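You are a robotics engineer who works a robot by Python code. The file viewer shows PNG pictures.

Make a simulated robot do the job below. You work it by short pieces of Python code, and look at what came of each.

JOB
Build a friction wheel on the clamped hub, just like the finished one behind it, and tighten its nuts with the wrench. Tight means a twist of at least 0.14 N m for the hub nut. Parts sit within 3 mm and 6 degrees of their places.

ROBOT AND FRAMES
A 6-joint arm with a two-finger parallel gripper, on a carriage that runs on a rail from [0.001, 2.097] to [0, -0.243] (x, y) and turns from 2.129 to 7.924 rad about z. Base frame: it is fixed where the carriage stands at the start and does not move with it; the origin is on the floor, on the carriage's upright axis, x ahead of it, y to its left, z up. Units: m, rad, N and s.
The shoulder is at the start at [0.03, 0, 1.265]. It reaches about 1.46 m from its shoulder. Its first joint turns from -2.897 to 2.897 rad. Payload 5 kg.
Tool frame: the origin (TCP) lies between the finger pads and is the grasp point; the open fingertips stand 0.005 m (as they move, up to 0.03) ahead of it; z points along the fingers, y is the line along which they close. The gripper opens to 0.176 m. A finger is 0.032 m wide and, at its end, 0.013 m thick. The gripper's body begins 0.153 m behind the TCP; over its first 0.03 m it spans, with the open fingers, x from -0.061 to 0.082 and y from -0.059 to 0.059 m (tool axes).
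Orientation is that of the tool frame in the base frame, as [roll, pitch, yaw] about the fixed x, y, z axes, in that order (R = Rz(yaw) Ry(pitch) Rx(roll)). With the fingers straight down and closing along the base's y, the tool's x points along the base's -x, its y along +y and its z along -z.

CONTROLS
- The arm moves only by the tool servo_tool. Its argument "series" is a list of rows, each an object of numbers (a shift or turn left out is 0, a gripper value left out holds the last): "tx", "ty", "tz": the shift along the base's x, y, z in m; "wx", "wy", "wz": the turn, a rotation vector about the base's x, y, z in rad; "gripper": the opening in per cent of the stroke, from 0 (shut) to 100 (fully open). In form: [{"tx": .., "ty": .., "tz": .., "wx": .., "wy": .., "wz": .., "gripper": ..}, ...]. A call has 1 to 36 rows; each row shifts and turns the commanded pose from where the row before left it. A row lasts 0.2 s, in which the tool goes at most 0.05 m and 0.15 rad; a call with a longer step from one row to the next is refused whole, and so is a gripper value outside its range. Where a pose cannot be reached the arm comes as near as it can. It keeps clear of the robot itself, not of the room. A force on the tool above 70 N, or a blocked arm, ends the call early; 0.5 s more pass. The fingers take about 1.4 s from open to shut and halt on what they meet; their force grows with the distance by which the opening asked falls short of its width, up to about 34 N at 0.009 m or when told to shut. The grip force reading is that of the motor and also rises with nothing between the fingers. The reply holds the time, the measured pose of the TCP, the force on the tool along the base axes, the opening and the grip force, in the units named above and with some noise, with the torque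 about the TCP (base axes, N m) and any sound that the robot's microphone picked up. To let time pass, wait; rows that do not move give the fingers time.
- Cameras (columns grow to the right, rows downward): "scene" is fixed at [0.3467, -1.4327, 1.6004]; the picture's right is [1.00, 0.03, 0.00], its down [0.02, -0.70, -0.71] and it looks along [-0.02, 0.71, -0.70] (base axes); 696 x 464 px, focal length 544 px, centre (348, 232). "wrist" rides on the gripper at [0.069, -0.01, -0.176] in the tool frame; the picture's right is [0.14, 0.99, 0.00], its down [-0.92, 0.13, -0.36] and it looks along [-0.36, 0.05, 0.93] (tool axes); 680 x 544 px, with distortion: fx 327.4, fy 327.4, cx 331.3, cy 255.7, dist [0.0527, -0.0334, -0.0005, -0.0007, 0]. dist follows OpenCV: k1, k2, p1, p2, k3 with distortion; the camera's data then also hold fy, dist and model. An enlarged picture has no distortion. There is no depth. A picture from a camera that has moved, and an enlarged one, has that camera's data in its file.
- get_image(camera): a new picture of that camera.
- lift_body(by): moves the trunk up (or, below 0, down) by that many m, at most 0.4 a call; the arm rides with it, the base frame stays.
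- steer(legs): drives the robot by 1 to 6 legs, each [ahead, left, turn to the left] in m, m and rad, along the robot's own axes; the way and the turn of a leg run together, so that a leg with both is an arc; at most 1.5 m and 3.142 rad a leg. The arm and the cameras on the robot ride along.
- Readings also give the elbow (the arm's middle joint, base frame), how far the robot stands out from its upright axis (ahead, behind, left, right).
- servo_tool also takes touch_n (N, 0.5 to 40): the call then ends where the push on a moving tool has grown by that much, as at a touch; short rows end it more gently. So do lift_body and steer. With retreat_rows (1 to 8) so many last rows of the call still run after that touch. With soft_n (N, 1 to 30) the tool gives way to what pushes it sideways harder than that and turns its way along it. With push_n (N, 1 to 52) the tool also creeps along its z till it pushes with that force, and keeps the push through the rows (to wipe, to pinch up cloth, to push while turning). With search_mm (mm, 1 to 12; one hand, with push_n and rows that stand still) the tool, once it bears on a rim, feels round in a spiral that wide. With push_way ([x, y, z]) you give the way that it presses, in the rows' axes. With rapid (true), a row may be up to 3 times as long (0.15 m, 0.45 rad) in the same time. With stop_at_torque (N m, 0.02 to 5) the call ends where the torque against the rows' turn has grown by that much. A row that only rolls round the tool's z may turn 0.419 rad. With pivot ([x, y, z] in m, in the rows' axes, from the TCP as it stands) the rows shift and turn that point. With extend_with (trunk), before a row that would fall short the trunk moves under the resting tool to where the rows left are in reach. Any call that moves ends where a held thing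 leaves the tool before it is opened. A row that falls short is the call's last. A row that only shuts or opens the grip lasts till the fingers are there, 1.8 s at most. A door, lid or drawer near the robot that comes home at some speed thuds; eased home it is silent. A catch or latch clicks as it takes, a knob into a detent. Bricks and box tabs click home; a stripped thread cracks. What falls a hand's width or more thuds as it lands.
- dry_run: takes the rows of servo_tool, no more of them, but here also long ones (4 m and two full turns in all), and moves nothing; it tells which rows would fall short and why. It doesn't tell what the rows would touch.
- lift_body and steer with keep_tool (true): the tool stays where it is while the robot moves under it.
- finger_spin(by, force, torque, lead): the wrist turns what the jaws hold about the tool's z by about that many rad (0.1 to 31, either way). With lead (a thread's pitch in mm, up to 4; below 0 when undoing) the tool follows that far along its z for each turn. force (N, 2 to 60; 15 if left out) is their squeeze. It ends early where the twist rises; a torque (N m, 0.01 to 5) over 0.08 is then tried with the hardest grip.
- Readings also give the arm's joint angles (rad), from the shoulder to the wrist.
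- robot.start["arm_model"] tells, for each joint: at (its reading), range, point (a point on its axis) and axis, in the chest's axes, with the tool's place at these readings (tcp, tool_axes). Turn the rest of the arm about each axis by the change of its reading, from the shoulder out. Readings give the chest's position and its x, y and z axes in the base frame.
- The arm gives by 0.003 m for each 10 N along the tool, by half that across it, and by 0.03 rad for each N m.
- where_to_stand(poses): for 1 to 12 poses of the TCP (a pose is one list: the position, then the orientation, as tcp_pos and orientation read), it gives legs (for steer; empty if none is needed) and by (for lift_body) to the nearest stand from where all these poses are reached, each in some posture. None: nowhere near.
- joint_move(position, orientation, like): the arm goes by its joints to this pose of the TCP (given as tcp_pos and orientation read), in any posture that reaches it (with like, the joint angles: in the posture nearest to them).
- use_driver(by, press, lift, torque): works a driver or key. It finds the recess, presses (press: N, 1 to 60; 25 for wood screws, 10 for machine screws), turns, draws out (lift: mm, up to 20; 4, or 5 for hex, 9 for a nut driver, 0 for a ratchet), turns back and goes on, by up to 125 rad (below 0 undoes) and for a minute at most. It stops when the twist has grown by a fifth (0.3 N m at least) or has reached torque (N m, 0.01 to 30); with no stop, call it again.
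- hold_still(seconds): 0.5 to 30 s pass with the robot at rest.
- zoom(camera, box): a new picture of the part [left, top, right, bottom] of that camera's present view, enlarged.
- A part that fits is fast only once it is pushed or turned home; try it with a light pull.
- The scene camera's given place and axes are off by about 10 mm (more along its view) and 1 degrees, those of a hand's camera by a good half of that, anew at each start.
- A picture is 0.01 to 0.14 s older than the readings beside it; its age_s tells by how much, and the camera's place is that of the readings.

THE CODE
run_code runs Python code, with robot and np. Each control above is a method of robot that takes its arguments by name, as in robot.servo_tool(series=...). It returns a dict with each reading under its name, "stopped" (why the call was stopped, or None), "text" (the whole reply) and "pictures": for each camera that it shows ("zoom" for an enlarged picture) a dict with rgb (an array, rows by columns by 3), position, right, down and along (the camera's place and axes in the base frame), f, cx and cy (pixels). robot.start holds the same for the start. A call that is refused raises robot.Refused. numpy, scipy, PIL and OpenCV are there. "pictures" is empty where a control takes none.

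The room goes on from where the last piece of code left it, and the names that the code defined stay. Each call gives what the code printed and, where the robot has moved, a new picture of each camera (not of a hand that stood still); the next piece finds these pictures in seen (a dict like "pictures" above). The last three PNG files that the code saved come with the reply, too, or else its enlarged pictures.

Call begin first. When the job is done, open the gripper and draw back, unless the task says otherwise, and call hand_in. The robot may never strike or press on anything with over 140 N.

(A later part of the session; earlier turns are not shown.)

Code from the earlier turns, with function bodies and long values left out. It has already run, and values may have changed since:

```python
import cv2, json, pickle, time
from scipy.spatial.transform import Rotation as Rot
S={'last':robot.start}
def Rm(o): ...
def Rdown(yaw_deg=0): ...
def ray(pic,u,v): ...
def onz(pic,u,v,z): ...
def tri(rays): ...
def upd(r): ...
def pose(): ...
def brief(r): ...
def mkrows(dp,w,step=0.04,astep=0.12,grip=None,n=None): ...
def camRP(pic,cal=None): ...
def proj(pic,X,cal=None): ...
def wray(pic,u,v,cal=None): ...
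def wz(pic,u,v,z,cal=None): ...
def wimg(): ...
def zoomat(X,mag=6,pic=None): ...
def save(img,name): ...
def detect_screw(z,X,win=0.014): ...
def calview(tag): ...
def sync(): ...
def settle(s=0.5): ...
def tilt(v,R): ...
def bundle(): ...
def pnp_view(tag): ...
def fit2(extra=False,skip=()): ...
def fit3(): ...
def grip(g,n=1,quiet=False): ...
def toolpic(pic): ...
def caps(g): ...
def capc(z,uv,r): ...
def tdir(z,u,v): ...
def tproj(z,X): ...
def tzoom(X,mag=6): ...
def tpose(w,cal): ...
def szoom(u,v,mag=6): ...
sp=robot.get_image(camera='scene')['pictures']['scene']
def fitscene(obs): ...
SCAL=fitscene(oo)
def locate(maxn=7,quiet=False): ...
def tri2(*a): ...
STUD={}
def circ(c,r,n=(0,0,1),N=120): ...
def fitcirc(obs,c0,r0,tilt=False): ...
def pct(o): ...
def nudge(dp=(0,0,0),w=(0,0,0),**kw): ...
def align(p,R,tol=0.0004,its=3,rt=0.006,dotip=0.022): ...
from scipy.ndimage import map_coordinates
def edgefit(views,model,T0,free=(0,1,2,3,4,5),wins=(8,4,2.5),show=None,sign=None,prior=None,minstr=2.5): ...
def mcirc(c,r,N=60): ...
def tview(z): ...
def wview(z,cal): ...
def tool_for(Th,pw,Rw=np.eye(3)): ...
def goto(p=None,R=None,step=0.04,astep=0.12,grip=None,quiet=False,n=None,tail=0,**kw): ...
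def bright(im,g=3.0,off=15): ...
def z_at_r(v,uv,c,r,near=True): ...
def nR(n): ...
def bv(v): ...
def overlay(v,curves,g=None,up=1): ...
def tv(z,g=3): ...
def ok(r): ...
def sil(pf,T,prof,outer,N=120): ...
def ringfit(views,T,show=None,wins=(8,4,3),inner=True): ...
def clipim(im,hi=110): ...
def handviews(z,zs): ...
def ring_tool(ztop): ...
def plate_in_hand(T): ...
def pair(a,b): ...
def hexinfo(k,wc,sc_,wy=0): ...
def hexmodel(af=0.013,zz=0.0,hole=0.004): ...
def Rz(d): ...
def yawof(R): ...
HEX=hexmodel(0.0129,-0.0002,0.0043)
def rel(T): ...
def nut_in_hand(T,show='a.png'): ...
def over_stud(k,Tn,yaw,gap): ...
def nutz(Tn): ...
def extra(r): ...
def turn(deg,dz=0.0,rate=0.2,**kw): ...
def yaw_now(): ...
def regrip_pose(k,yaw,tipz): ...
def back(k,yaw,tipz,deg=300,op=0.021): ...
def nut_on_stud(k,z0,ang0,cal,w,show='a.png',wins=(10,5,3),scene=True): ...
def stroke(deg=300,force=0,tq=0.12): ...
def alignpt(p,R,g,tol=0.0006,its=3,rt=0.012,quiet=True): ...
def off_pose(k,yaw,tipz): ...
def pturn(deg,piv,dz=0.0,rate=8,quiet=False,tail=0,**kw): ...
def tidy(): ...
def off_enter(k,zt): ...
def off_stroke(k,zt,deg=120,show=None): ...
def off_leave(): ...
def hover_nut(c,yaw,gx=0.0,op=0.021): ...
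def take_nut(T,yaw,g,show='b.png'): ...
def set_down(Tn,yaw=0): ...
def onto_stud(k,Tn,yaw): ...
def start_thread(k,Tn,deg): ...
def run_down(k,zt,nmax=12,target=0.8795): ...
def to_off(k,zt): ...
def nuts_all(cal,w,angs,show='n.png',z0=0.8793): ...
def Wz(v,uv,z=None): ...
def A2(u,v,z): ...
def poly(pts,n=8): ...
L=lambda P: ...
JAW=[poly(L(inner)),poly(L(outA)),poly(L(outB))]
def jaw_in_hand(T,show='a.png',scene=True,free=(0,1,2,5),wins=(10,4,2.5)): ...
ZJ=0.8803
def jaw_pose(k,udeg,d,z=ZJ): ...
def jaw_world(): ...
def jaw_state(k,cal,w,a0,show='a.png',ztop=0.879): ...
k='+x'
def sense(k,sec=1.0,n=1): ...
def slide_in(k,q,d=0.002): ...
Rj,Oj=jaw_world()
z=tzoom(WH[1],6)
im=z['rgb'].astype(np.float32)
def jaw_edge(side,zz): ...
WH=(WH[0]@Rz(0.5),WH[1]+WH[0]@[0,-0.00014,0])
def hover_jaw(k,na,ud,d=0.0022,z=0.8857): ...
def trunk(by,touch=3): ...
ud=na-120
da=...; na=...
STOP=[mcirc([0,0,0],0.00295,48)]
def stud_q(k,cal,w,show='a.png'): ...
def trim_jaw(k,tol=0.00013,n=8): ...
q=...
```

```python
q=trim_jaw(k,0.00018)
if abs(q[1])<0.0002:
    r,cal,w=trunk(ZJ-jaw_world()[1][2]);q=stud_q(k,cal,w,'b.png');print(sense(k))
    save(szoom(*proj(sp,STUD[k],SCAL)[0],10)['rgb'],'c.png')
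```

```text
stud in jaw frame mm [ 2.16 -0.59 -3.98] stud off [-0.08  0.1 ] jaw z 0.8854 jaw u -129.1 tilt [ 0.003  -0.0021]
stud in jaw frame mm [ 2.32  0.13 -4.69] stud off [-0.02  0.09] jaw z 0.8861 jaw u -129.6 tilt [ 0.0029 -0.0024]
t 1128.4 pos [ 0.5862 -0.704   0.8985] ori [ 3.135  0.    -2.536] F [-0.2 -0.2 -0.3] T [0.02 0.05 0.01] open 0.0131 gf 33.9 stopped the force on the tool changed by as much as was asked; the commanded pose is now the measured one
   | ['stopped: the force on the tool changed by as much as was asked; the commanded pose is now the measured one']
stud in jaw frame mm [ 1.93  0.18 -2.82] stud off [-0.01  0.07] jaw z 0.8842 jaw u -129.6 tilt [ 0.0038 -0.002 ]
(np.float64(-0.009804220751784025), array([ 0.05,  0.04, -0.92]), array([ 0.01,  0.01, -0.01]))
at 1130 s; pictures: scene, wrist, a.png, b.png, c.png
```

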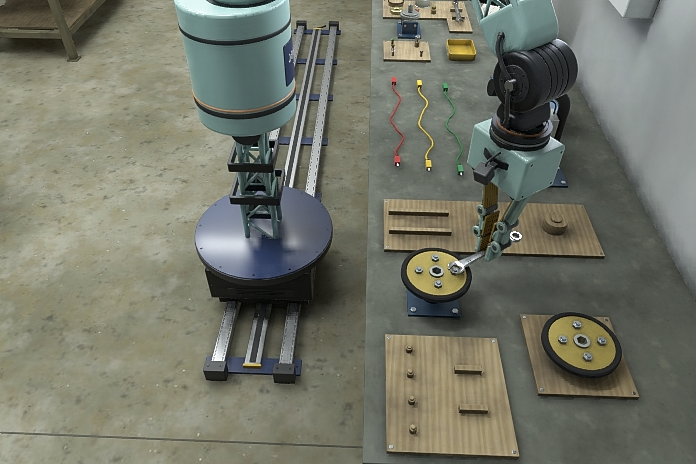

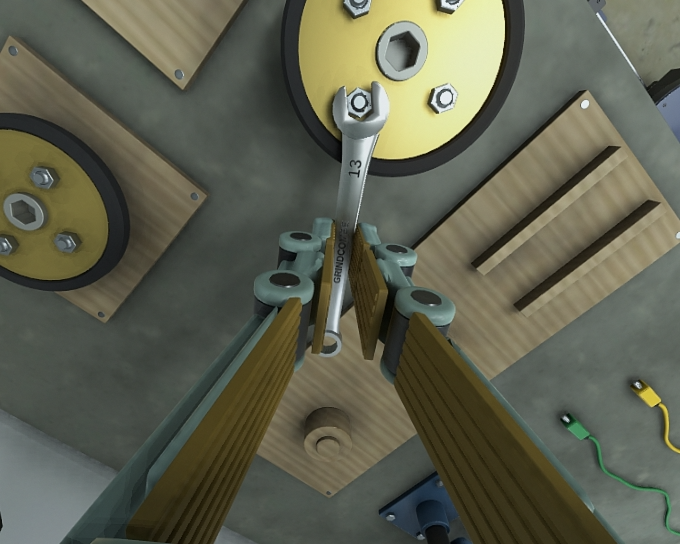

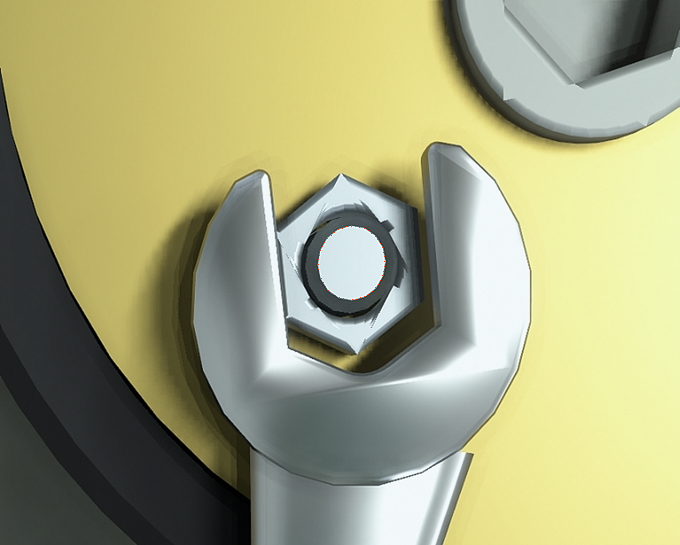

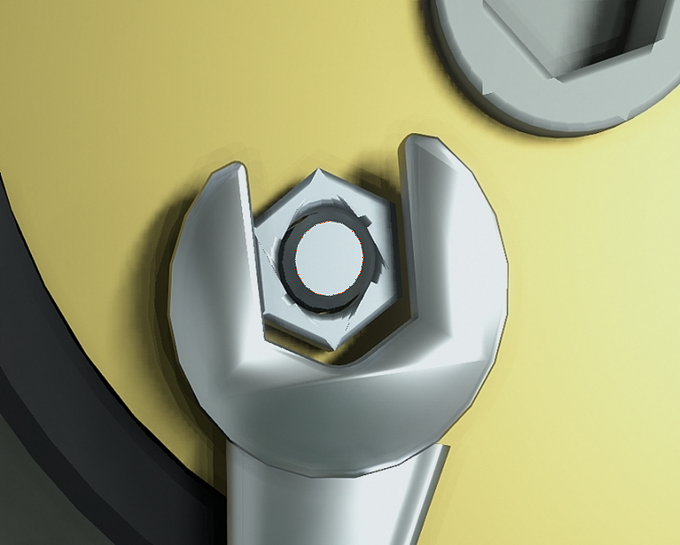

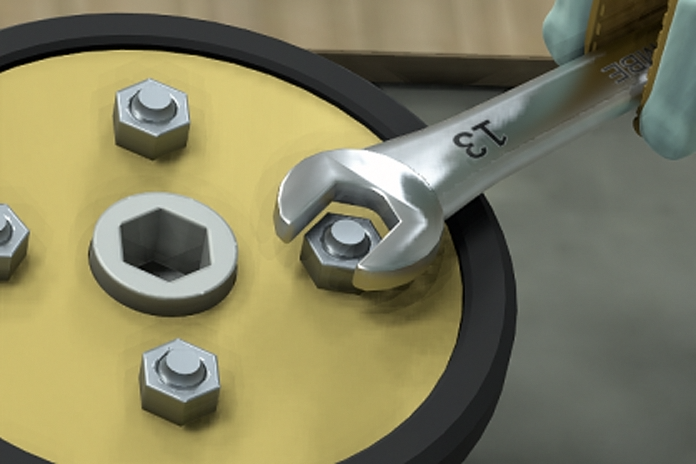

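```python
sync();r=nudge([0,0,0.002],n=2,quiet=True);settle(0.5);cal,w=locate()
def jaw_check(show=None):
    z=tzoom(WH[1],5);tp,tR=S['tp'].copy(),S['tR'].copy()
    zs=szoom(*proj(sp,tp+tR@WH[1],SCAL)[0],12)
    return edgefit([tview(z),(zs['rgb'],lambda X:proj(zs,X@tR.T+tp,SCAL))],JAW[1:],WH,free=(0,1,2),wins=(6,3,2),show=show)
jaw_check()
rng=np.random.default_rng(0)
def trim2(k,y0=0.0,tol=0.00007,n=20,dx=(0.0016,0.004),ud=None):
    for i in range(n):
        settle(0.6);cal,w=locate(maxn=5,quiet=True);q=stud_q(k,cal,w,None)
        Rj,Oj=jaw_world();e=q[1]-y0
        if abs(e)<tol and dx[0]<q[0]<dx[1] and 0.8848<Oj[2]<0.8875: return q
        ax=q[0]-rng.uniform(dx[0]+0.0004,dx[1]-0.0004)
        d=Rj[:,0]*ax+Rj[:,1]*e*0.7;d[2]=(0.886-Oj[2])*0.7
        nudge(d,quiet=True)
    return None
q=trim2(k,-0.00003)
if q is not None:
    r,cal,w=trunk(ZJ-jaw_world()[1][2],2.5);q=stud_q(k,cal,w,'b.png');print(sense(k))
    save(szoom(*proj(sp,STUD[k],SCAL)[0],10)['rgb'],'c.png')
```

```text
locate ['b2', 'a3', 'b4', 'c4', 'c1', 'b1'] max 0.031 true [ 0.5869 -0.7036  0.9026] true-read [-0.6556  0.5901  1.3961] true-cmd [ 0.4444 -0.0099  1.8961] rot-cmd [ 0.7736 -1.4489 -0.0032]
edgefit p [ 0.0805 -0.0023  0.0146] rotvec deg [0. 0. 0.] med px 0.7 n 139
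stud in jaw frame mm [ 2.03  0.06 -5.47] stud off [-0.01  0.06] jaw z 0.8869 jaw u -129.6 tilt [ 0.0029 -0.0025]
stud in jaw frame mm [ 3.18  0.32 -4.96] stud off [-0.02  0.07] jaw z 0.8864 jaw u -129.6 tilt [ 0.0029 -0.0026]
stud in jaw frame mm [ 2.43 -0.34 -4.72] stud off [-0.03  0.08] jaw z 0.8861 jaw u -129.6 tilt [ 0.0029 -0.0024]
stud in jaw frame mm [ 2.18 -0.   -4.25] stud off [-0.02  0.06] jaw z 0.8857 jaw u -129.6 tilt [ 0.003  -0.0026]
t 1136.2 pos [ 0.5863 -0.7039  0.8991] ori [ 3.135  0.004 -2.536] F [ 0.7  0.1 -1.2] T [ 0.05 -0.04  0.01] open 0.0131 gf 33.4 stopped the force on the tool changed by as much as was asked; the commanded pose is now the measured one
   | ['stopped: the force on the tool changed by as much as was asked; the commanded pose is now the measured one']
stud in jaw frame mm [ 1.86 -0.07 -2.37] stud off [-0.02  0.06] jaw z 0.8838 jaw u -129.6 tilt [ 0.0028 -0.0026]
(np.float64(0.012348660812296042), array([-0.01,  0.18, -0.78]), array([ 0.04, -0.03,  0.  ]))
at 1138 s; pictures: scene, wrist, b.png, c.png
```

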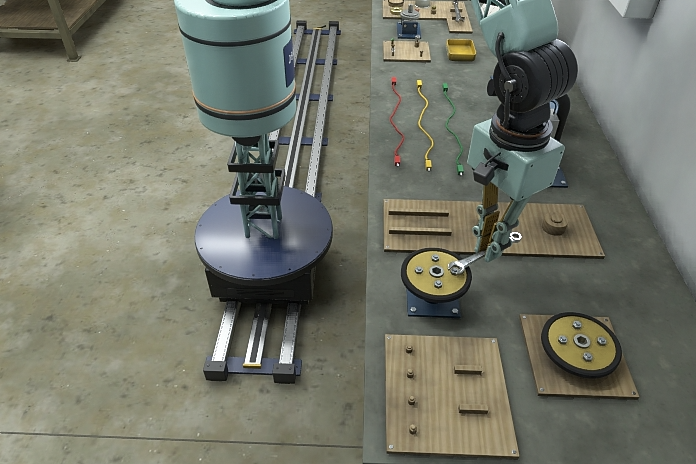

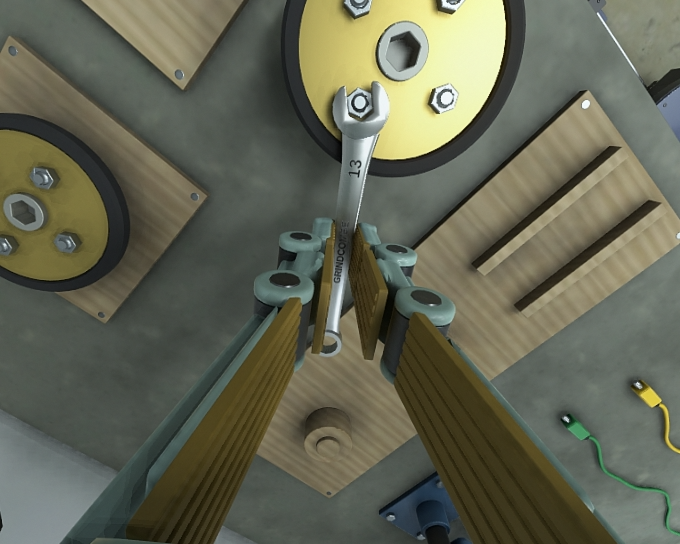

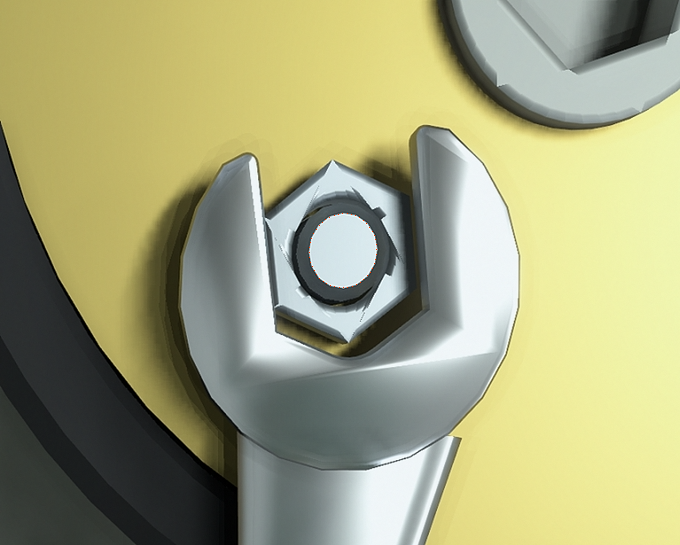

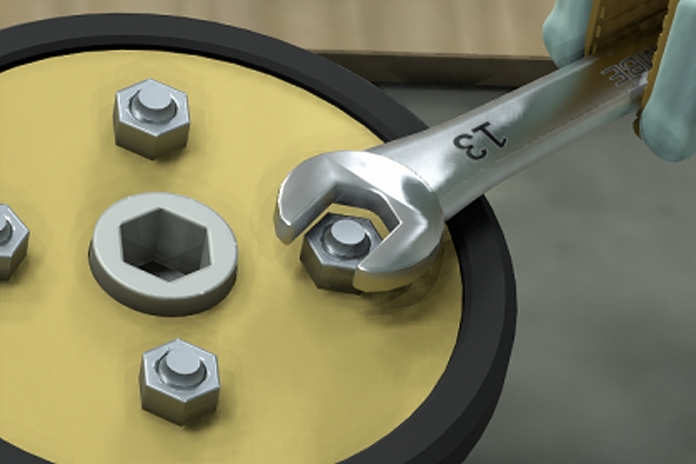

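```python
sync();r=nudge([0,0,0.012],n=4,quiet=True);Rj,Oj=jaw_world();nudge(-Rj[:,0]*[1,1,0]*0.02,step=0.005,quiet=True);settle(0.6);cal,w=locate()
def remeasure():
    global WH,z,im
    z=tzoom(WH[1],5);tp,tR=S['tp'].copy(),S['tR'].copy();zs=szoom(*proj(sp,tp+tR@WH[1],SCAL)[0],12)
    T=edgefit([tview(z),(zs['rgb'],lambda X:proj(zs,X@tR.T+tp,SCAL))],JAW,WH,free=(0,1,2),wins=(8,3,2.5),show='a.png')
    pitch=(T[1][2]-WH[1][2])/0.08
    WH=(Rot.from_rotvec([0,-pitch,0]).as_matrix()@WH[0],T[1])
    z=tzoom(WH[1],6);im=z['rgb'].astype(np.float32)
    cL=jaw_edge(1,-0.0003);cR=jaw_edge(-1,-0.0051)
    yc=(np.polyval(cL,0.002)+np.polyval(cR,0.002))/2
    WH=(WH[0],WH[1]+WH[0]@[0,yc,0]);print('WH',WH[1],WH[0][:,2])
remeasure()
Rj,Oj=jaw_world();X=np.r_[STUD[k][:2],0.879];z=zoomat(X,6,w)
T=edgefit([wview(z,cal)],HEX[:1],(Rz(-9.5),X),free=(0,1,5),wins=(6,3,2),minstr=4,show='b.png');na=yawof(T[0]);print(na)
```

```text
locate ['b2', 'c4', 'b4', 'a3', 'c1'] max 0.013 true [ 0.5998 -0.688   0.9114] true-read [ 0.7518 -0.0923  1.2436] true-cmd [0.5097 0.2921 0.1436] rot-cmd [-0.3034  0.0218 -0.1834]
edgefit p [ 0.0804 -0.0019  0.0147] rotvec deg [0. 0. 0.] med px 0.58 n 265
1 [6.38 6.5  6.54 6.54 6.56 6.7  6.52 6.54 6.54 6.56 6.56] slope deg 0.57 y at 2mm 6.53
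-1 [-6.84 -6.84 -6.82 -6.82 -6.86 -6.82 -6.82 -6.84 -6.84 -6.84 -6.84] slope deg -0.03 y at 2mm -6.834
WH [ 0.0804 -0.0017  0.0147] [-0.0136  0.0027 -0.9999]
edgefit p [ 0.5205 -0.7524  0.879 ] rotvec deg [ 0.      0.     -0.6044] med px 0.16 n 72
-10.104409026102068
at 1141 s; pictures: scene, wrist, a.png, b.png
```

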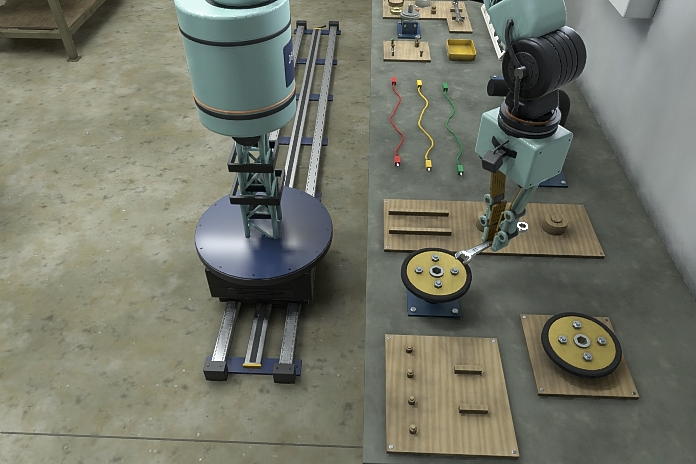

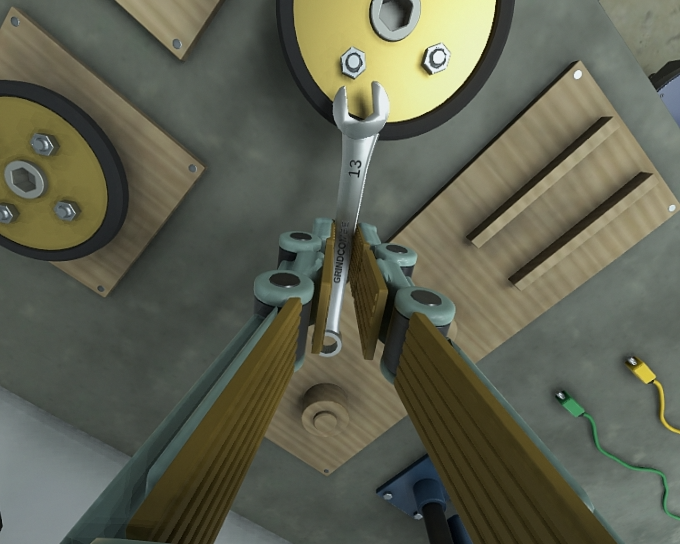

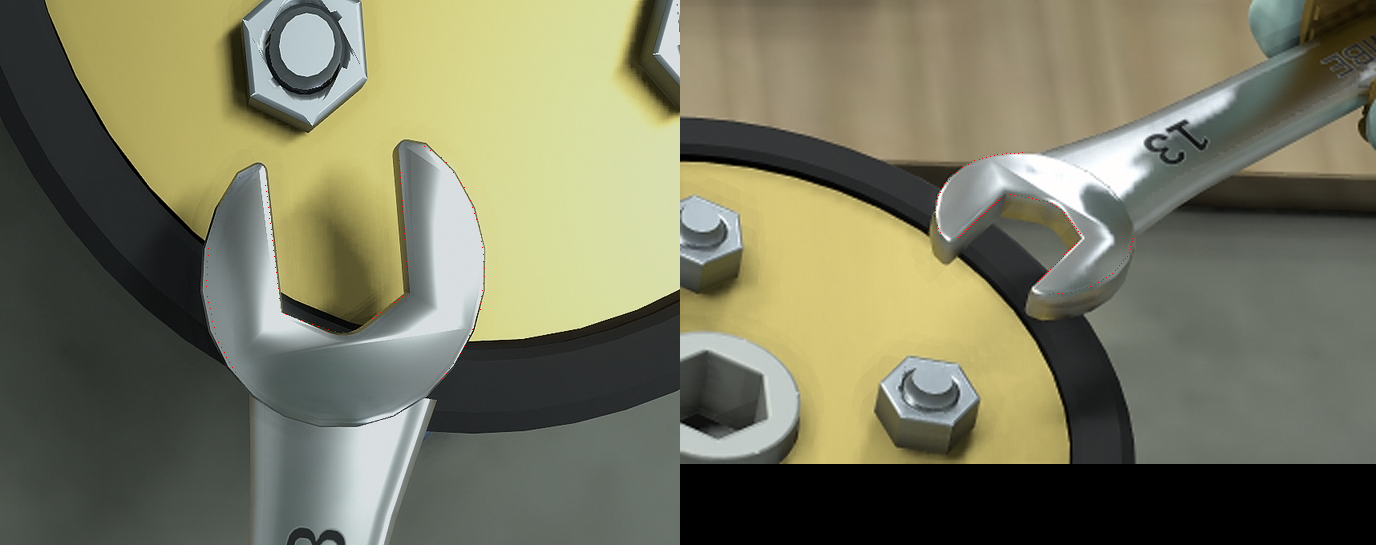

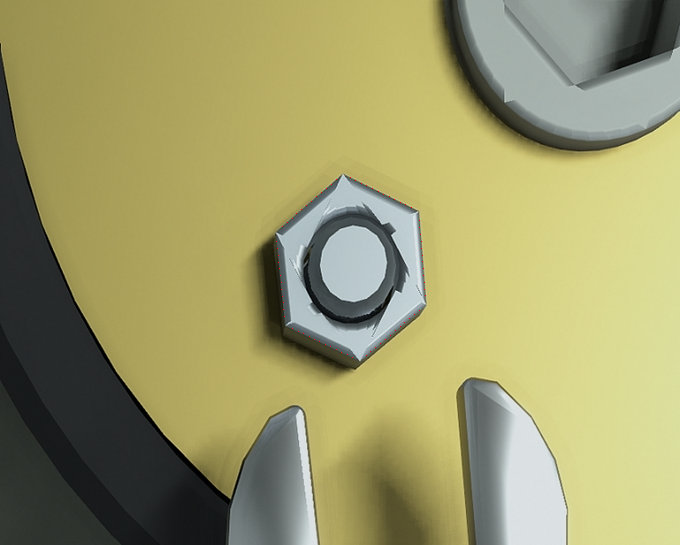

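```python
def hover_jaw(k,ud,d,z=0.886):
    p,R=jaw_pose(k,ud,d,z)
    r=goto(S['cp']+p-S['tp']+[0,0,0.005],Rot.from_matrix(R@S['tR'].T).as_matrix()@S['cR'],step=0.01,astep=0.08,quiet=True);assert ok(r)
    cal,w=alignpt(p+[0,0,0.005],R,WH[1],tol=0.001,rt=0.007,its=2)
    r=nudge([0,0,-0.005],step=0.001,touch_n=3,quiet=True);assert ok(r)
def contact(k,n=6):
    tau,F,T=sense(k,0.5,n);F=F-[0,0,-0.7];Rj,Oj=jaw_world()
    Tj=T+np.cross(S['tp']-Oj,F);Tj=Rj.T@Tj;Fj=Rj.T@F
    print('F jaw',Fj.round(2),'T jaw',Tj.round(3),'contact xy mm',(np.array([-Tj[1],Tj[0]])/max(Fj[2],0.3)*1000).round(1));return Fj,Tj
def creep_down(k,zend=ZJ,step=0.0007,fmax=1.2):
    for i in range(14):
        zj=jaw_world()[1][2]
        if zj<zend+0.0003: return True
        s=step if zj>0.8825 else zj-zend
        r=upd(robot.lift_body(by=-float(s)));old=S['tp'][2];tau,F,T=sense(k,0.8);cal,w=locate(maxn=5,quiet=True);S['cp']=S['cp']+[0,0,S['tp'][2]-old]
        q=stud_q(k,cal,w,'b.png');print('   F',F,r['stopped'])
        if F[2]+0.7>fmax: return False
hover_jaw(k,na-120,0.005)
q=trim2(k,0.0,dx=(0.0043,0.006))
if q is not None:
    done=creep_down(k);contact(k)
    save(szoom(*proj(sp,STUD[k],SCAL)[0],10)['rgb'],'c.png')
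```

```text
aligned: err mm [ 0.07  0.43 -0.58] rot mrad [ 3.8 -3.1 -0.9] its 0
stud in jaw frame mm [ 4.67 -0.27 -5.31] stud off [-0.05  0.07] jaw z 0.8867 jaw u -130.1 tilt [0.0032 0.0037]
stud in jaw frame mm [ 4.71 -0.31 -5.04] stud off [-0.05  0.07] jaw z 0.8864 jaw u -130.1 tilt [0.0031 0.0039]
stud in jaw frame mm [ 5.47  0.3  -4.79] stud off [-0.07  0.08] jaw z 0.8862 jaw u -130.1 tilt [0.003  0.0038]
stud in jaw frame mm [ 5.48  0.29 -4.54] stud off [-0.08  0.09] jaw z 0.8859 jaw u -130.1 tilt [0.0031 0.0039]
stud in jaw frame mm [ 5.46  0.3  -4.55] stud off [-0.05  0.09] jaw z 0.8859 jaw u -130.1 tilt [0.003  0.0039]
stud in jaw frame mm [ 4.78 -0.4  -4.32] stud off [-0.04  0.07] jaw z 0.8857 jaw u -130.1 tilt [0.0032 0.0038]
stud in jaw frame mm [ 5.6   0.15 -4.86] stud off [-0.06  0.06] jaw z 0.8862 jaw u -130.1 tilt [0.0032 0.0037]
stud in jaw frame mm [ 5.61  0.16 -4.87] stud off [-0.06  0.06] jaw z 0.8862 jaw u -130.1 tilt [0.0031 0.0037]
stud in jaw frame mm [ 5.61  0.15 -4.86] stud off [-0.05  0.05] jaw z 0.8862 jaw u -130.1 tilt [0.0031 0.0037]
stud in jaw frame mm [ 4.92 -0.54 -4.28] stud off [-0.05  0.08] jaw z 0.8857 jaw u -130.1 tilt [0.0032 0.0039]
stud in jaw frame mm [ 4.91 -0.56 -4.31] stud off [-0.07  0.08] jaw z 0.8857 jaw u -130.1 tilt [0.0031 0.004 ]
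stud in jaw frame mm [ 5.65  0.09 -5.04] stud off [-0.03  0.07] jaw z 0.8864 jaw u -130.1 tilt [0.0031 0.0038]
stud in jaw frame mm [ 5.    0.1  -4.73] stud off [-0.04  0.07] jaw z 0.8861 jaw u -130.1 tilt [0.0031 0.0038]
stud in jaw frame mm [ 4.99  0.09 -4.73] stud off [-0.04  0.06] jaw z 0.8861 jaw u -130.1 tilt [0.0032 0.0038]
stud in jaw frame mm [ 5.02  0.07 -4.48] stud off [-0.05  0.07] jaw z 0.8859 jaw u -130.1 tilt [0.0031 0.0038]
stud in jaw frame mm [ 5.    0.07 -4.5 ] stud off [-0.04  0.08] jaw z 0.8859 jaw u -130.1 tilt [0.0031 0.0038]
stud in jaw frame mm [ 5.    0.07 -4.5 ] stud off [-0.03  0.06] jaw z 0.8859 jaw u -130.1 tilt [0.0032 0.0037]
stud in jaw frame mm [ 5.    0.07 -4.5 ] stud off [-0.03  0.06] jaw z 0.8859 jaw u -130.1 tilt [0.0032 0.0038]
stud in jaw frame mm [ 5.01  0.08 -4.25] stud off [-0.03  0.08] jaw z 0.8856 jaw u -130.1 tilt [0.0032 0.0038]
   F [ 0.14 -0.04 -0.48] None
stud in jaw frame mm [ 5.07  0.04 -2.98] stud off [-0.02  0.06] jaw z 0.8844 jaw u -130.1 tilt [0.0032 0.0036]
   F [ 0.09 -0.21 -0.59] None
stud in jaw frame mm [ 5.09  0.04 -2.95] stud off [-0.05  0.07] jaw z 0.8843 jaw u -130.1 tilt [0.0031 0.0038]
   F [ 0.05  0.06 -0.96] None
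stud in jaw frame mm [ 5.1   0.01 -1.49] stud off [-0.03  0.08] jaw z 0.8829 jaw u -130.1 tilt [0.0032 0.0037]
   F [ 0.16  0.15 -0.82] None
stud in jaw frame mm [ 5.15 -0.04 -1.23] stud off [-0.05  0.08] jaw z 0.8826 jaw u -130.1 tilt [0.0031 0.0039]
   F [-0.33  0.24 -0.26] None
stud in jaw frame mm [ 5.21 -0.03 -0.7 ] stud off [-0.05  0.07] jaw z 0.8821 jaw u -130.1 tilt [0.0032 0.0037]
   F [ 0.18  0.3  -0.87] None
stud in jaw frame mm [ 5.24 -0.04  1.65] stud off [-0.03  0.05] jaw z 0.8797 jaw u -130.1 tilt [0.0029 0.0031]
   F [ 0.14 -0.1  -0.62] None
F jaw [ 0.02  0.02 -0.12] T jaw [ 0.003  0.005 -0.008] contact xy mm [-15.6  10.7]
at 1174 s; pictures: scene, wrist, b.png, c.png
```

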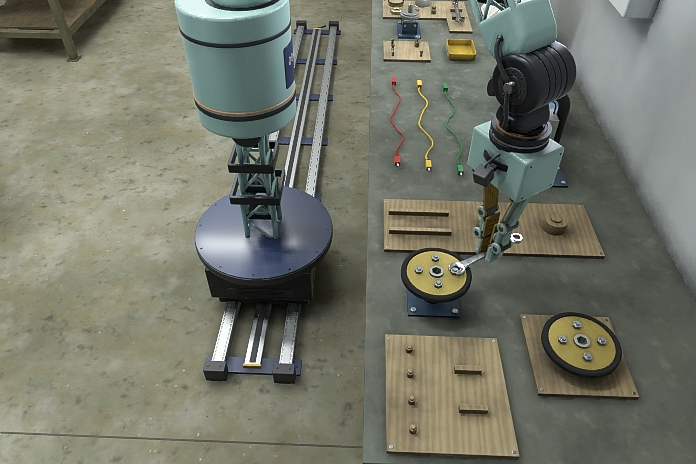

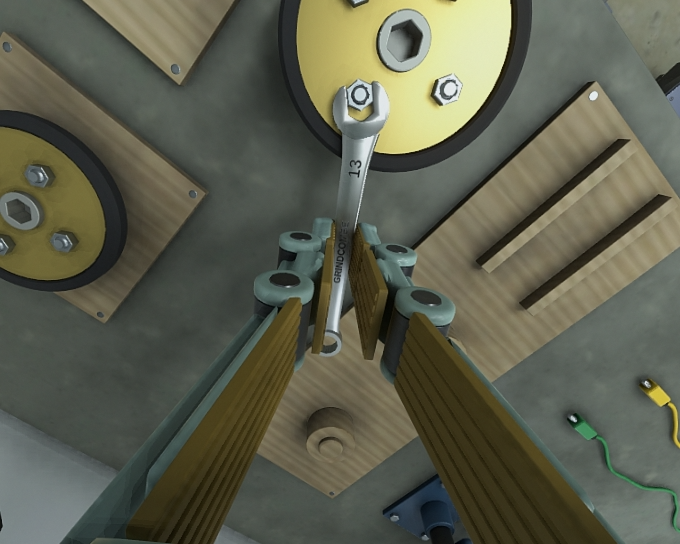

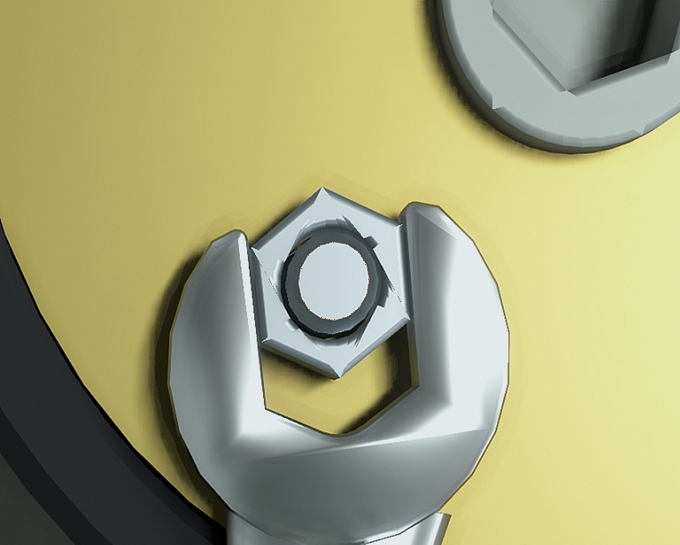

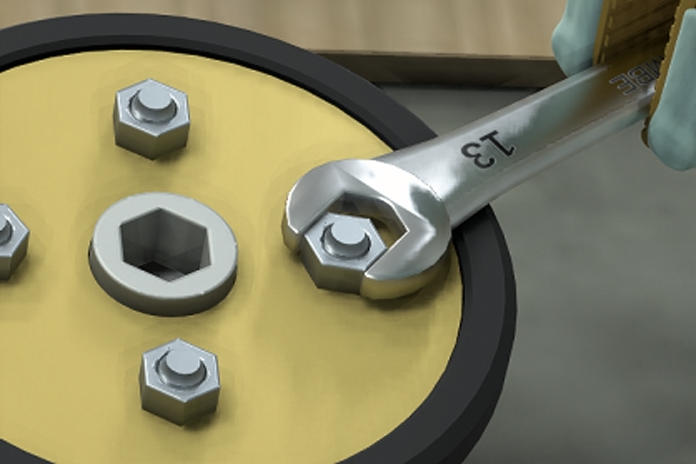

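```python
Rj,Oj=jaw_world();r=nudge(Rj[:,0]*[1,1,0]*0.001+[0,0,0.0003],n=2,tail=1);settle(0.5);cal,w=locate(quiet=True);q=stud_q(k,cal,w,None);contact(k,3)
LOG={kk:[] for kk in STUD}
def set_pivot(k):
    S['piv']=np.r_[STUD[k][:2]-S['tp'][:2],0];S['ang']=yawof(jaw_world()[0])
def wstep(k,deg,n=None):
    n=max(1,int(np.ceil(abs(deg)/1.0))) if n is None else n
    rows=[{'wz':float(np.radians(deg)/n)}]*n+[{'tx':0.0}]*4
    r=upd(robot.servo_tool(series=rows,pivot=[float(x) for x in S['piv']]))
    if r['stopped']: print('STOP',r['stopped']);sync();raise RuntimeError
    S['cR']=Rz(deg)@S['cR'];S['cp']=S['cp']+S['piv']-Rz(deg)@S['piv'];S['piv']=Rz(deg)@S['piv'];S['ang']+=deg
    F=np.array(r.get('mean force',r['ft_force']));T=np.array(r['ft_torque']);rr=-S['piv']
    tau=T[2]+rr[0]*F[1]-rr[1]*F[0]
    snd=[l for l in r['text'].split('\n') if 'sound' in l.lower() or 'heard' in l.lower() or 'crack' in l.lower()]
    if snd: print(snd)
    LOG[k].append((S['ang'],tau,*F,T[2],r['opening']));return tau,F
def wrench_on(k,maxdeg,step=1.0,thr=0.09):
    a0=S['ang'];out=[]
    while a0-S['ang']<maxdeg-1e-6:
        tau,F=wstep(k,-step);out.append(f'{S["ang"]:.0f}:{tau:.2f}/{np.hypot(F[0],F[1]):.1f}')
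        if np.linalg.norm(F)>9: print('big force',F);break
        if tau>thr:
            t2,F,T=sense(k,0.8,2);out.append(f'[{t2:.2f}]')
            if t2>thr*0.8: break
    print(' '.join(out))
set_pivot(k);wrench_on(k,30)
cal,w=locate();q=stud_q(k,cal,w,'a.png')
```

```text
t 1174.6 pos [ 0.5888 -0.7038  0.8945] ori [ 3.14   0.008 -2.548] F [-0.6  0.7  0.1] T [ 0.02 -0.04 -0.04] open 0.0131 gf 33.6 stopped None
stud in jaw frame mm [ 4.4  -0.16  1.1 ] stud off [-0.04  0.09] jaw z 0.8803 jaw u -130.2 tilt [0.0038 0.0042]
F jaw [-0.05 -0.73  0.1 ] T jaw [ 0.008 -0.002 -0.006] contact xy mm [ 5.6 25.8]
-131:0.00/0.4 -132:0.02/0.5 -133:-0.02/1.5 -134:0.04/1.9 -135:0.01/0.7 -136:-0.04/0.1 -137:-0.02/0.2 -138:-0.01/1.2 -139:0.03/2.0 -140:0.00/0.5 -141:0.04/0.5 -142:0.03/0.4 -143:-0.04/0.3 -144:0.03/0.2 -145:-0.01/0.2 -146:0.03/0.5 -147:0.01/0.6 -148:0.02/0.4 -149:0.06/0.7 -150:-0.05/0.8 -151:-0.02/0.4 -152:0.01/0.1 -153:-0.04/1.4 -154:-0.04/0.9 -155:0.04/0.7 -156:0.01/0.5 -157:0.00/0.5 -158:0.01/0.8 -159:-0.04/0.3 -160:-0.02/0.5
locate ['b2', 'a3', 'c3', 'b1'] max 0.014 true [ 0.6037 -0.7434  0.8952] true-read [-0.1816  0.6054  0.6159] true-cmd [-0.2097  0.2726  0.1328] rot-cmd [2.3003 4.7467 3.0485]
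stud in jaw frame mm [3.46 0.   1.6 ] stud off [-0.05  0.06] jaw z 0.8798 jaw u -159.9 tilt [ 0.0046 -0.0025]
at 1210 s; pictures: scene, wrist, a.png
```

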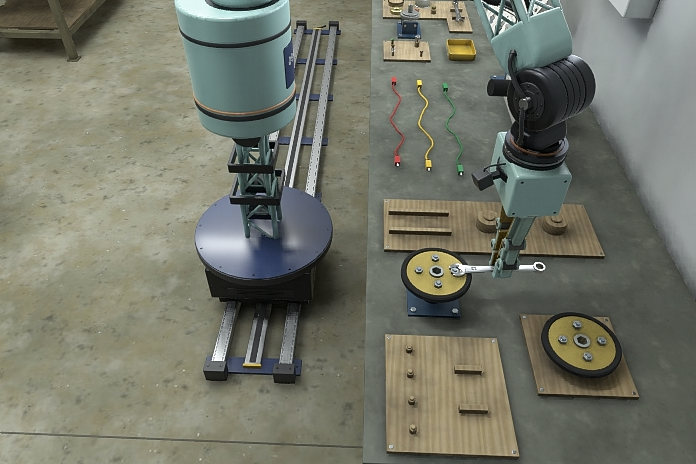

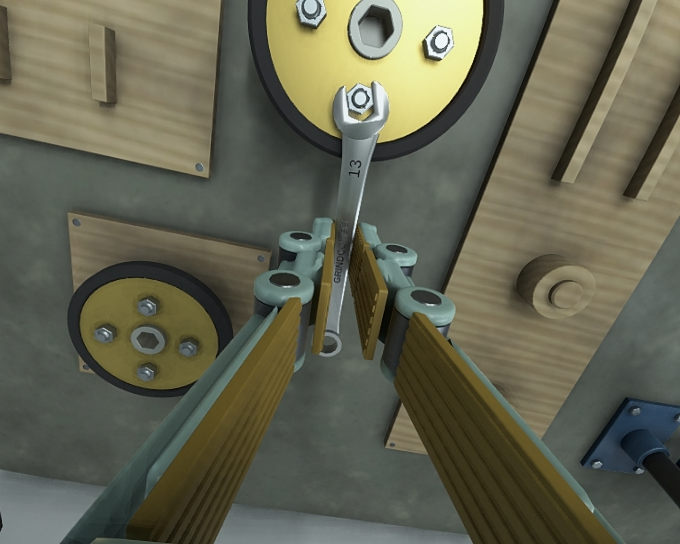

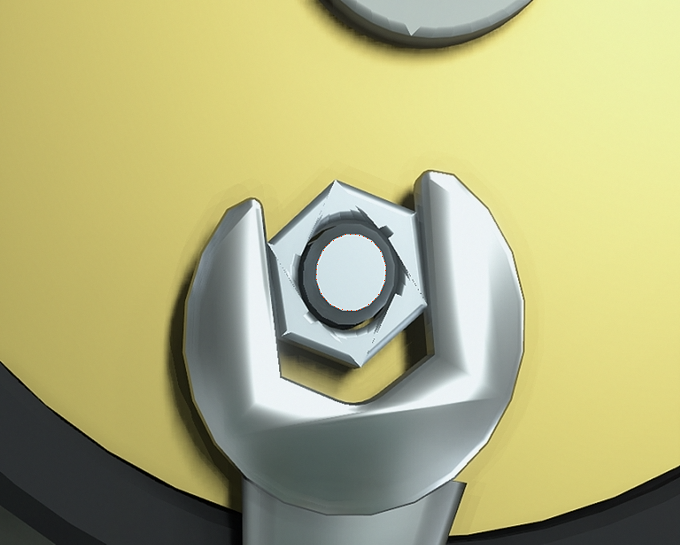

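```python
set_pivot(k);wrench_on(k,40)
cal,w=locate();q=stud_q(k,cal,w,'a.png');print(sense(k,0.8,3))
```

```text
-161:0.01/0.5 -162:-0.01/1.4 -163:-0.01/1.0 -164:-0.07/1.0 -165:0.02/0.9 -166:0.05/0.9 -167:0.02/0.6 -168:-0.01/0.6 -169:0.00/0.1 -170:-0.01/0.2 -171:-0.01/0.1 -172:-0.01/1.1 -173:-0.02/0.3 -174:-0.02/0.4 -175:0.01/0.7 -176:0.00/0.9 -177:-0.03/1.3 -178:-0.02/1.0 -179:0.05/1.3 -180:0.01/1.0 -181:0.03/1.0 -182:-0.01/1.7 -183:0.08/1.1 -184:-0.01/0.8 -185:0.02/1.5 -186:0.06/0.8 -187:0.03/1.1 -188:0.06/1.1 -189:0.03/1.7 -190:0.11/0.6 [0.08]
locate ['a3', 'b4', 'b1', 'c3', 'a4'] max 0.008 true [ 0.5972 -0.7861  0.895 ] true-read [-0.0825  0.4623  0.2861] true-cmd [-0.0793  0.2945 -0.097 ] rot-cmd [-1.1347  1.0841  1.0781]
stud in jaw frame mm [3.68 0.17 2.16] stud off [-0.03  0.05] jaw z 0.8792 jaw u 170.0 tilt [0.0008 0.001 ]
(np.float64(0.019403360045095422), array([-0.1767, -1.4067, -0.8267]), array([-0.04  , -0.0067,  0.1333]))
at 1247 s; pictures: scene, wrist, a.png
```

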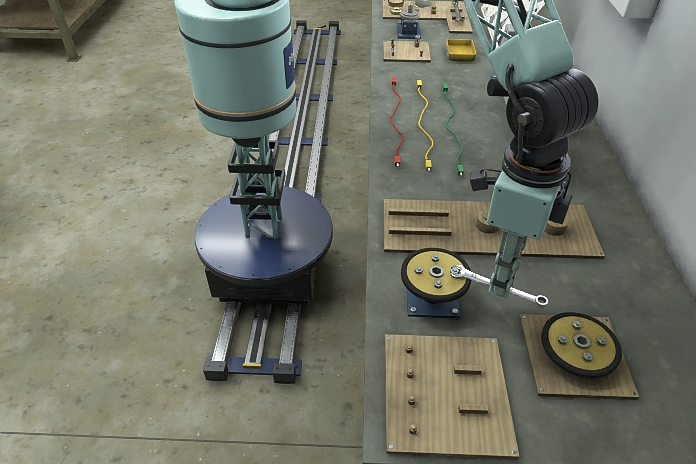

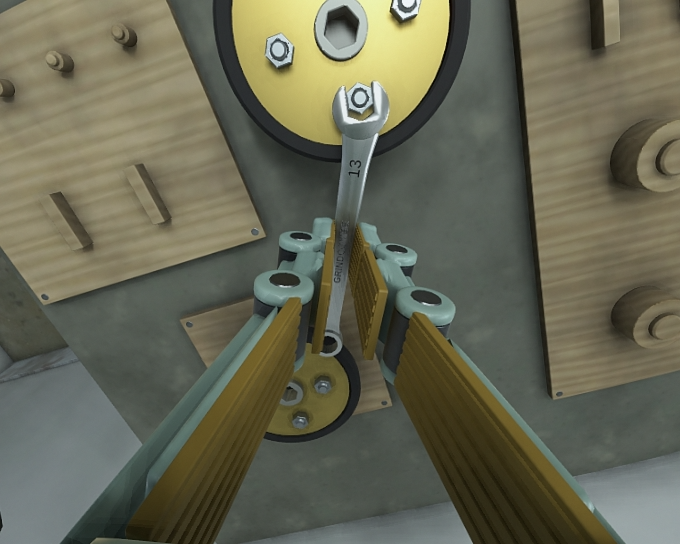

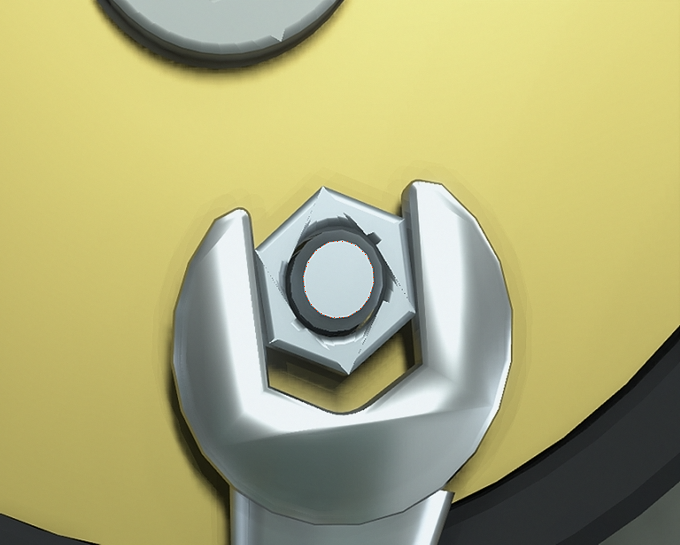

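```python
import inspect
print(k, S['ang'], S['piv'])
for l in LOG[k][-12:]: print(np.round(l,3))
cal,w=locate()
print(sense(k,0.8,4))
q=stud_q(k,cal,w,'a.png')
save(w['rgb'],'b.png')
```

```text
+x -189.91871453365036 [-0.0765  0.0338  0.    ]
[-178.919    0.055    0.32    -1.24    -1.23     0.15     0.013]
[-179.919    0.012   -0.49    -0.84    -0.76     0.09     0.013]
[-180.919    0.031    0.68    -0.78    -1.25     0.08     0.013]
[-181.919   -0.01     1.33    -1.      -0.41     0.04     0.013]
[-182.919    0.085   -0.55    -0.9     -1.18     0.17     0.013]
[-183.919   -0.013   -0.49    -0.63    -1.11     0.05     0.013]
[-184.919    0.018    1.13    -0.91    -0.3      0.06     0.013]
[-185.919    0.06    -0.18    -0.82    -0.27     0.13     0.013]
[-186.919    0.027    0.71    -0.82    -1.16     0.07     0.013]
[-187.919    0.058    0.24    -1.03    -1.04     0.13     0.013]
[-188.919    0.035    1.1     -1.31     0.11     0.1      0.013]
[-189.919    0.109   -0.44    -0.47    -0.91     0.16     0.013]
locate ['a3', 'b4', 'b1', 'c3', 'a4'] max 0.019 true [ 0.5972 -0.7861  0.8949] true-read [-0.1032  0.4501  0.1996] true-cmd [-0.1     0.2823 -0.1835] rot-cmd [-1.2971  0.4163  0.8824]
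(np.float64(0.00757390674314419), array([-0.125 , -1.3775, -0.7825]), array([-0.06  , -0.025 ,  0.1175]))
stud in jaw frame mm [3.7  0.09 2.3 ] stud off [-0.04  0.13] jaw z 0.8791 jaw u 170.0 tilt [0.0001 0.0012]
at 1251 s; pictures: scene, wrist, a.png, b.png
```

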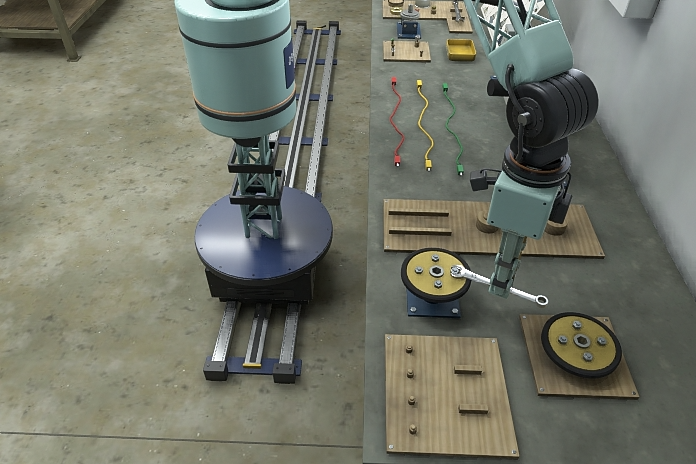

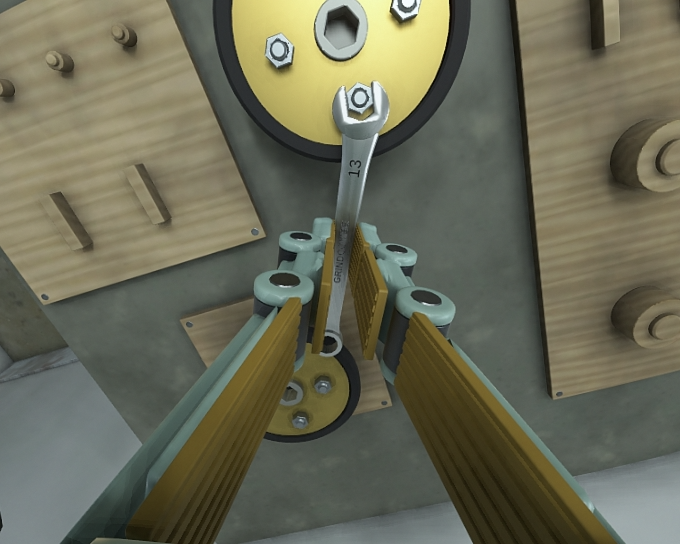

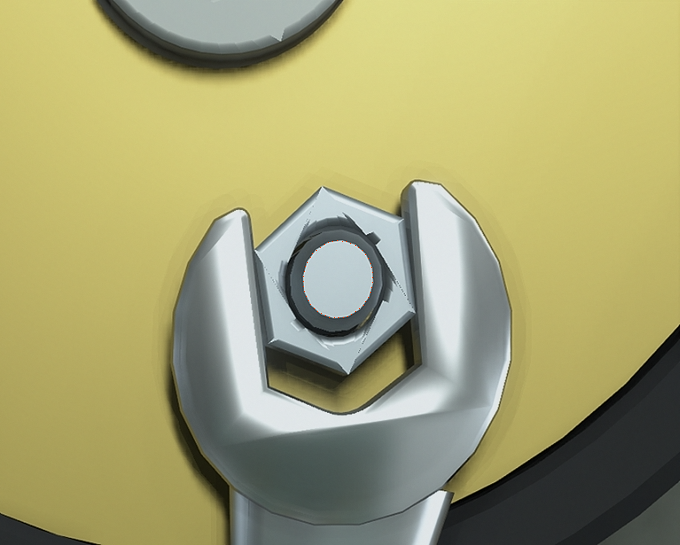

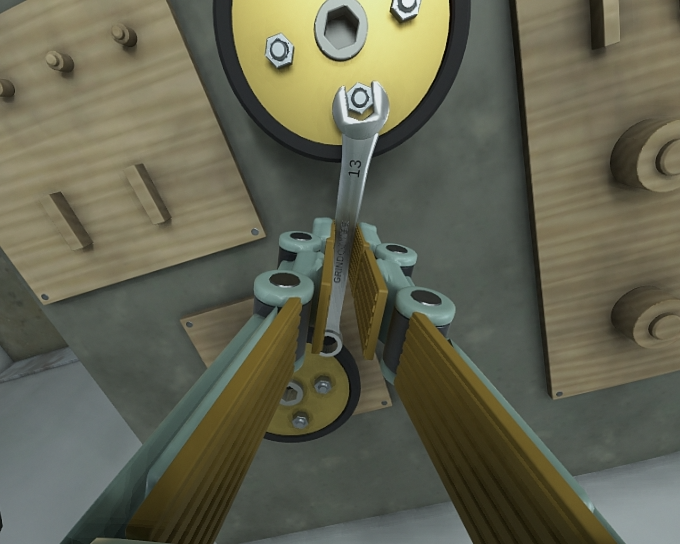

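```python
set_pivot(k)
wrench_on(k,25,1.0,0.11)
print(sense(k,0.8,4))
cal,w=locate()
q=stud_q(k,cal,w,'a.png')
```

```text
169:0.01/1.7 168:0.01/1.0 167:-0.06/1.2 166:0.01/0.9 165:0.02/0.6 164:0.03/0.7 163:-0.01/1.1 162:-0.00/0.6 161:0.02/1.7 160:0.04/1.2 159:0.02/1.1 158:-0.04/1.8 157:-0.04/1.1 156:-0.02/0.4 155:0.07/2.0 154:-0.06/0.9 153:0.04/1.2 152:0.04/0.4 151:0.04/0.3 150:-0.01/0.2 149:0.03/0.6 148:0.03/1.1 147:-0.00/1.2 146:0.11/0.7 [0.01] 145:-0.01/2.1
(np.float64(-0.004366719199451393), array([-0.255, -0.28 , -0.63 ]), array([-0.0175, -0.0075,  0.0275]))
locate ['a4', 'b4', 'a2'] max 0.007 true [ 0.5751 -0.8154  0.8951] true-read [-0.2792  1.823   0.8001] true-cmd [-0.7374  0.2637  0.017 ] rot-cmd [ 1.1383  0.6774 -3.7651]
stud in jaw frame mm [3.21 0.17 1.98] stud off [0.04 0.05] jaw z 0.8794 jaw u 144.7 tilt [ 0.0004 -0.0011]
at 1284 s; pictures: scene, wrist, a.png
```

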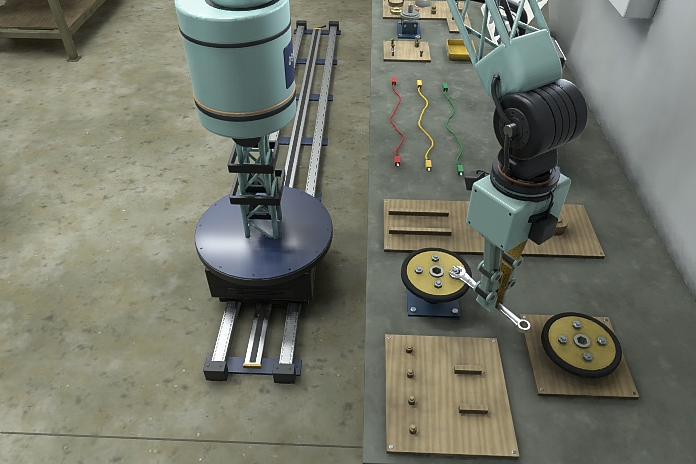

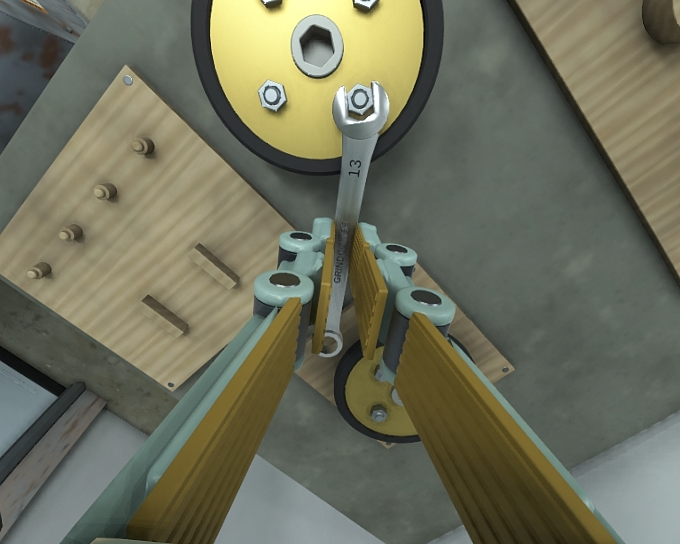

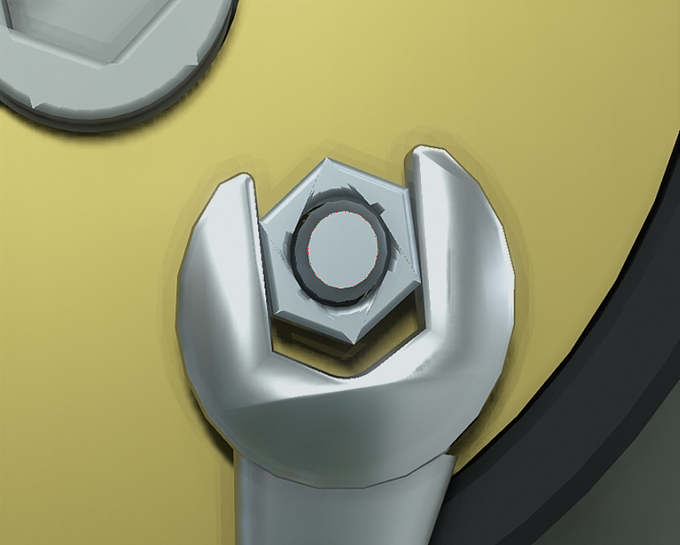

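```python
set_pivot(k)
wrench_on(k,28,1.0,0.11)
print(sense(k,0.8,4))
cal,w=locate()
q=stud_q(k,cal,w,'a.png')
```

```text
144:0.05/1.0 143:0.07/1.0 142:0.11/2.0 [0.03] 141:0.08/2.1 140:0.06/2.3 139:0.20/0.8 [-0.01] 138:0.11/1.4 [0.03] 137:0.01/1.9 136:-0.01/2.0 135:0.07/1.8 134:0.06/2.7 133:0.07/2.2 132:0.09/2.4 131:-0.06/2.5 130:0.11/2.1 129:0.03/3.2 128:0.09/1.7 127:0.04/1.6 126:0.08/1.2 125:0.15/1.9 [0.08] 124:0.09/2.5 123:0.11/1.7 122:0.10/1.8 121:0.11/2.7 [0.05] 120:0.07/1.4 119:0.04/1.2 118:0.09/1.7 117:0.07/2.0
(np.float64(0.012233891850318673), array([-2.0675, -0.8025, -0.185 ]), array([-0.005 ,  0.0575,  0.195 ]))
locate ['b2', 'a4', 'a2', 'a1', 'b4'] max 0.024 true [ 0.5396 -0.8329  0.8952] true-read [ 0.7079  0.849  -0.0031] true-cmd [-0.3042  1.0134  0.1138] rot-cmd [1.0881 3.8999 3.3001]
stud in jaw frame mm [2.62 0.33 1.83] stud off [-0.02  0.05] jaw z 0.8796 jaw u 117.1 tilt [ 0.0036 -0.0009]
at 1326 s; pictures: scene, wrist, a.png
```

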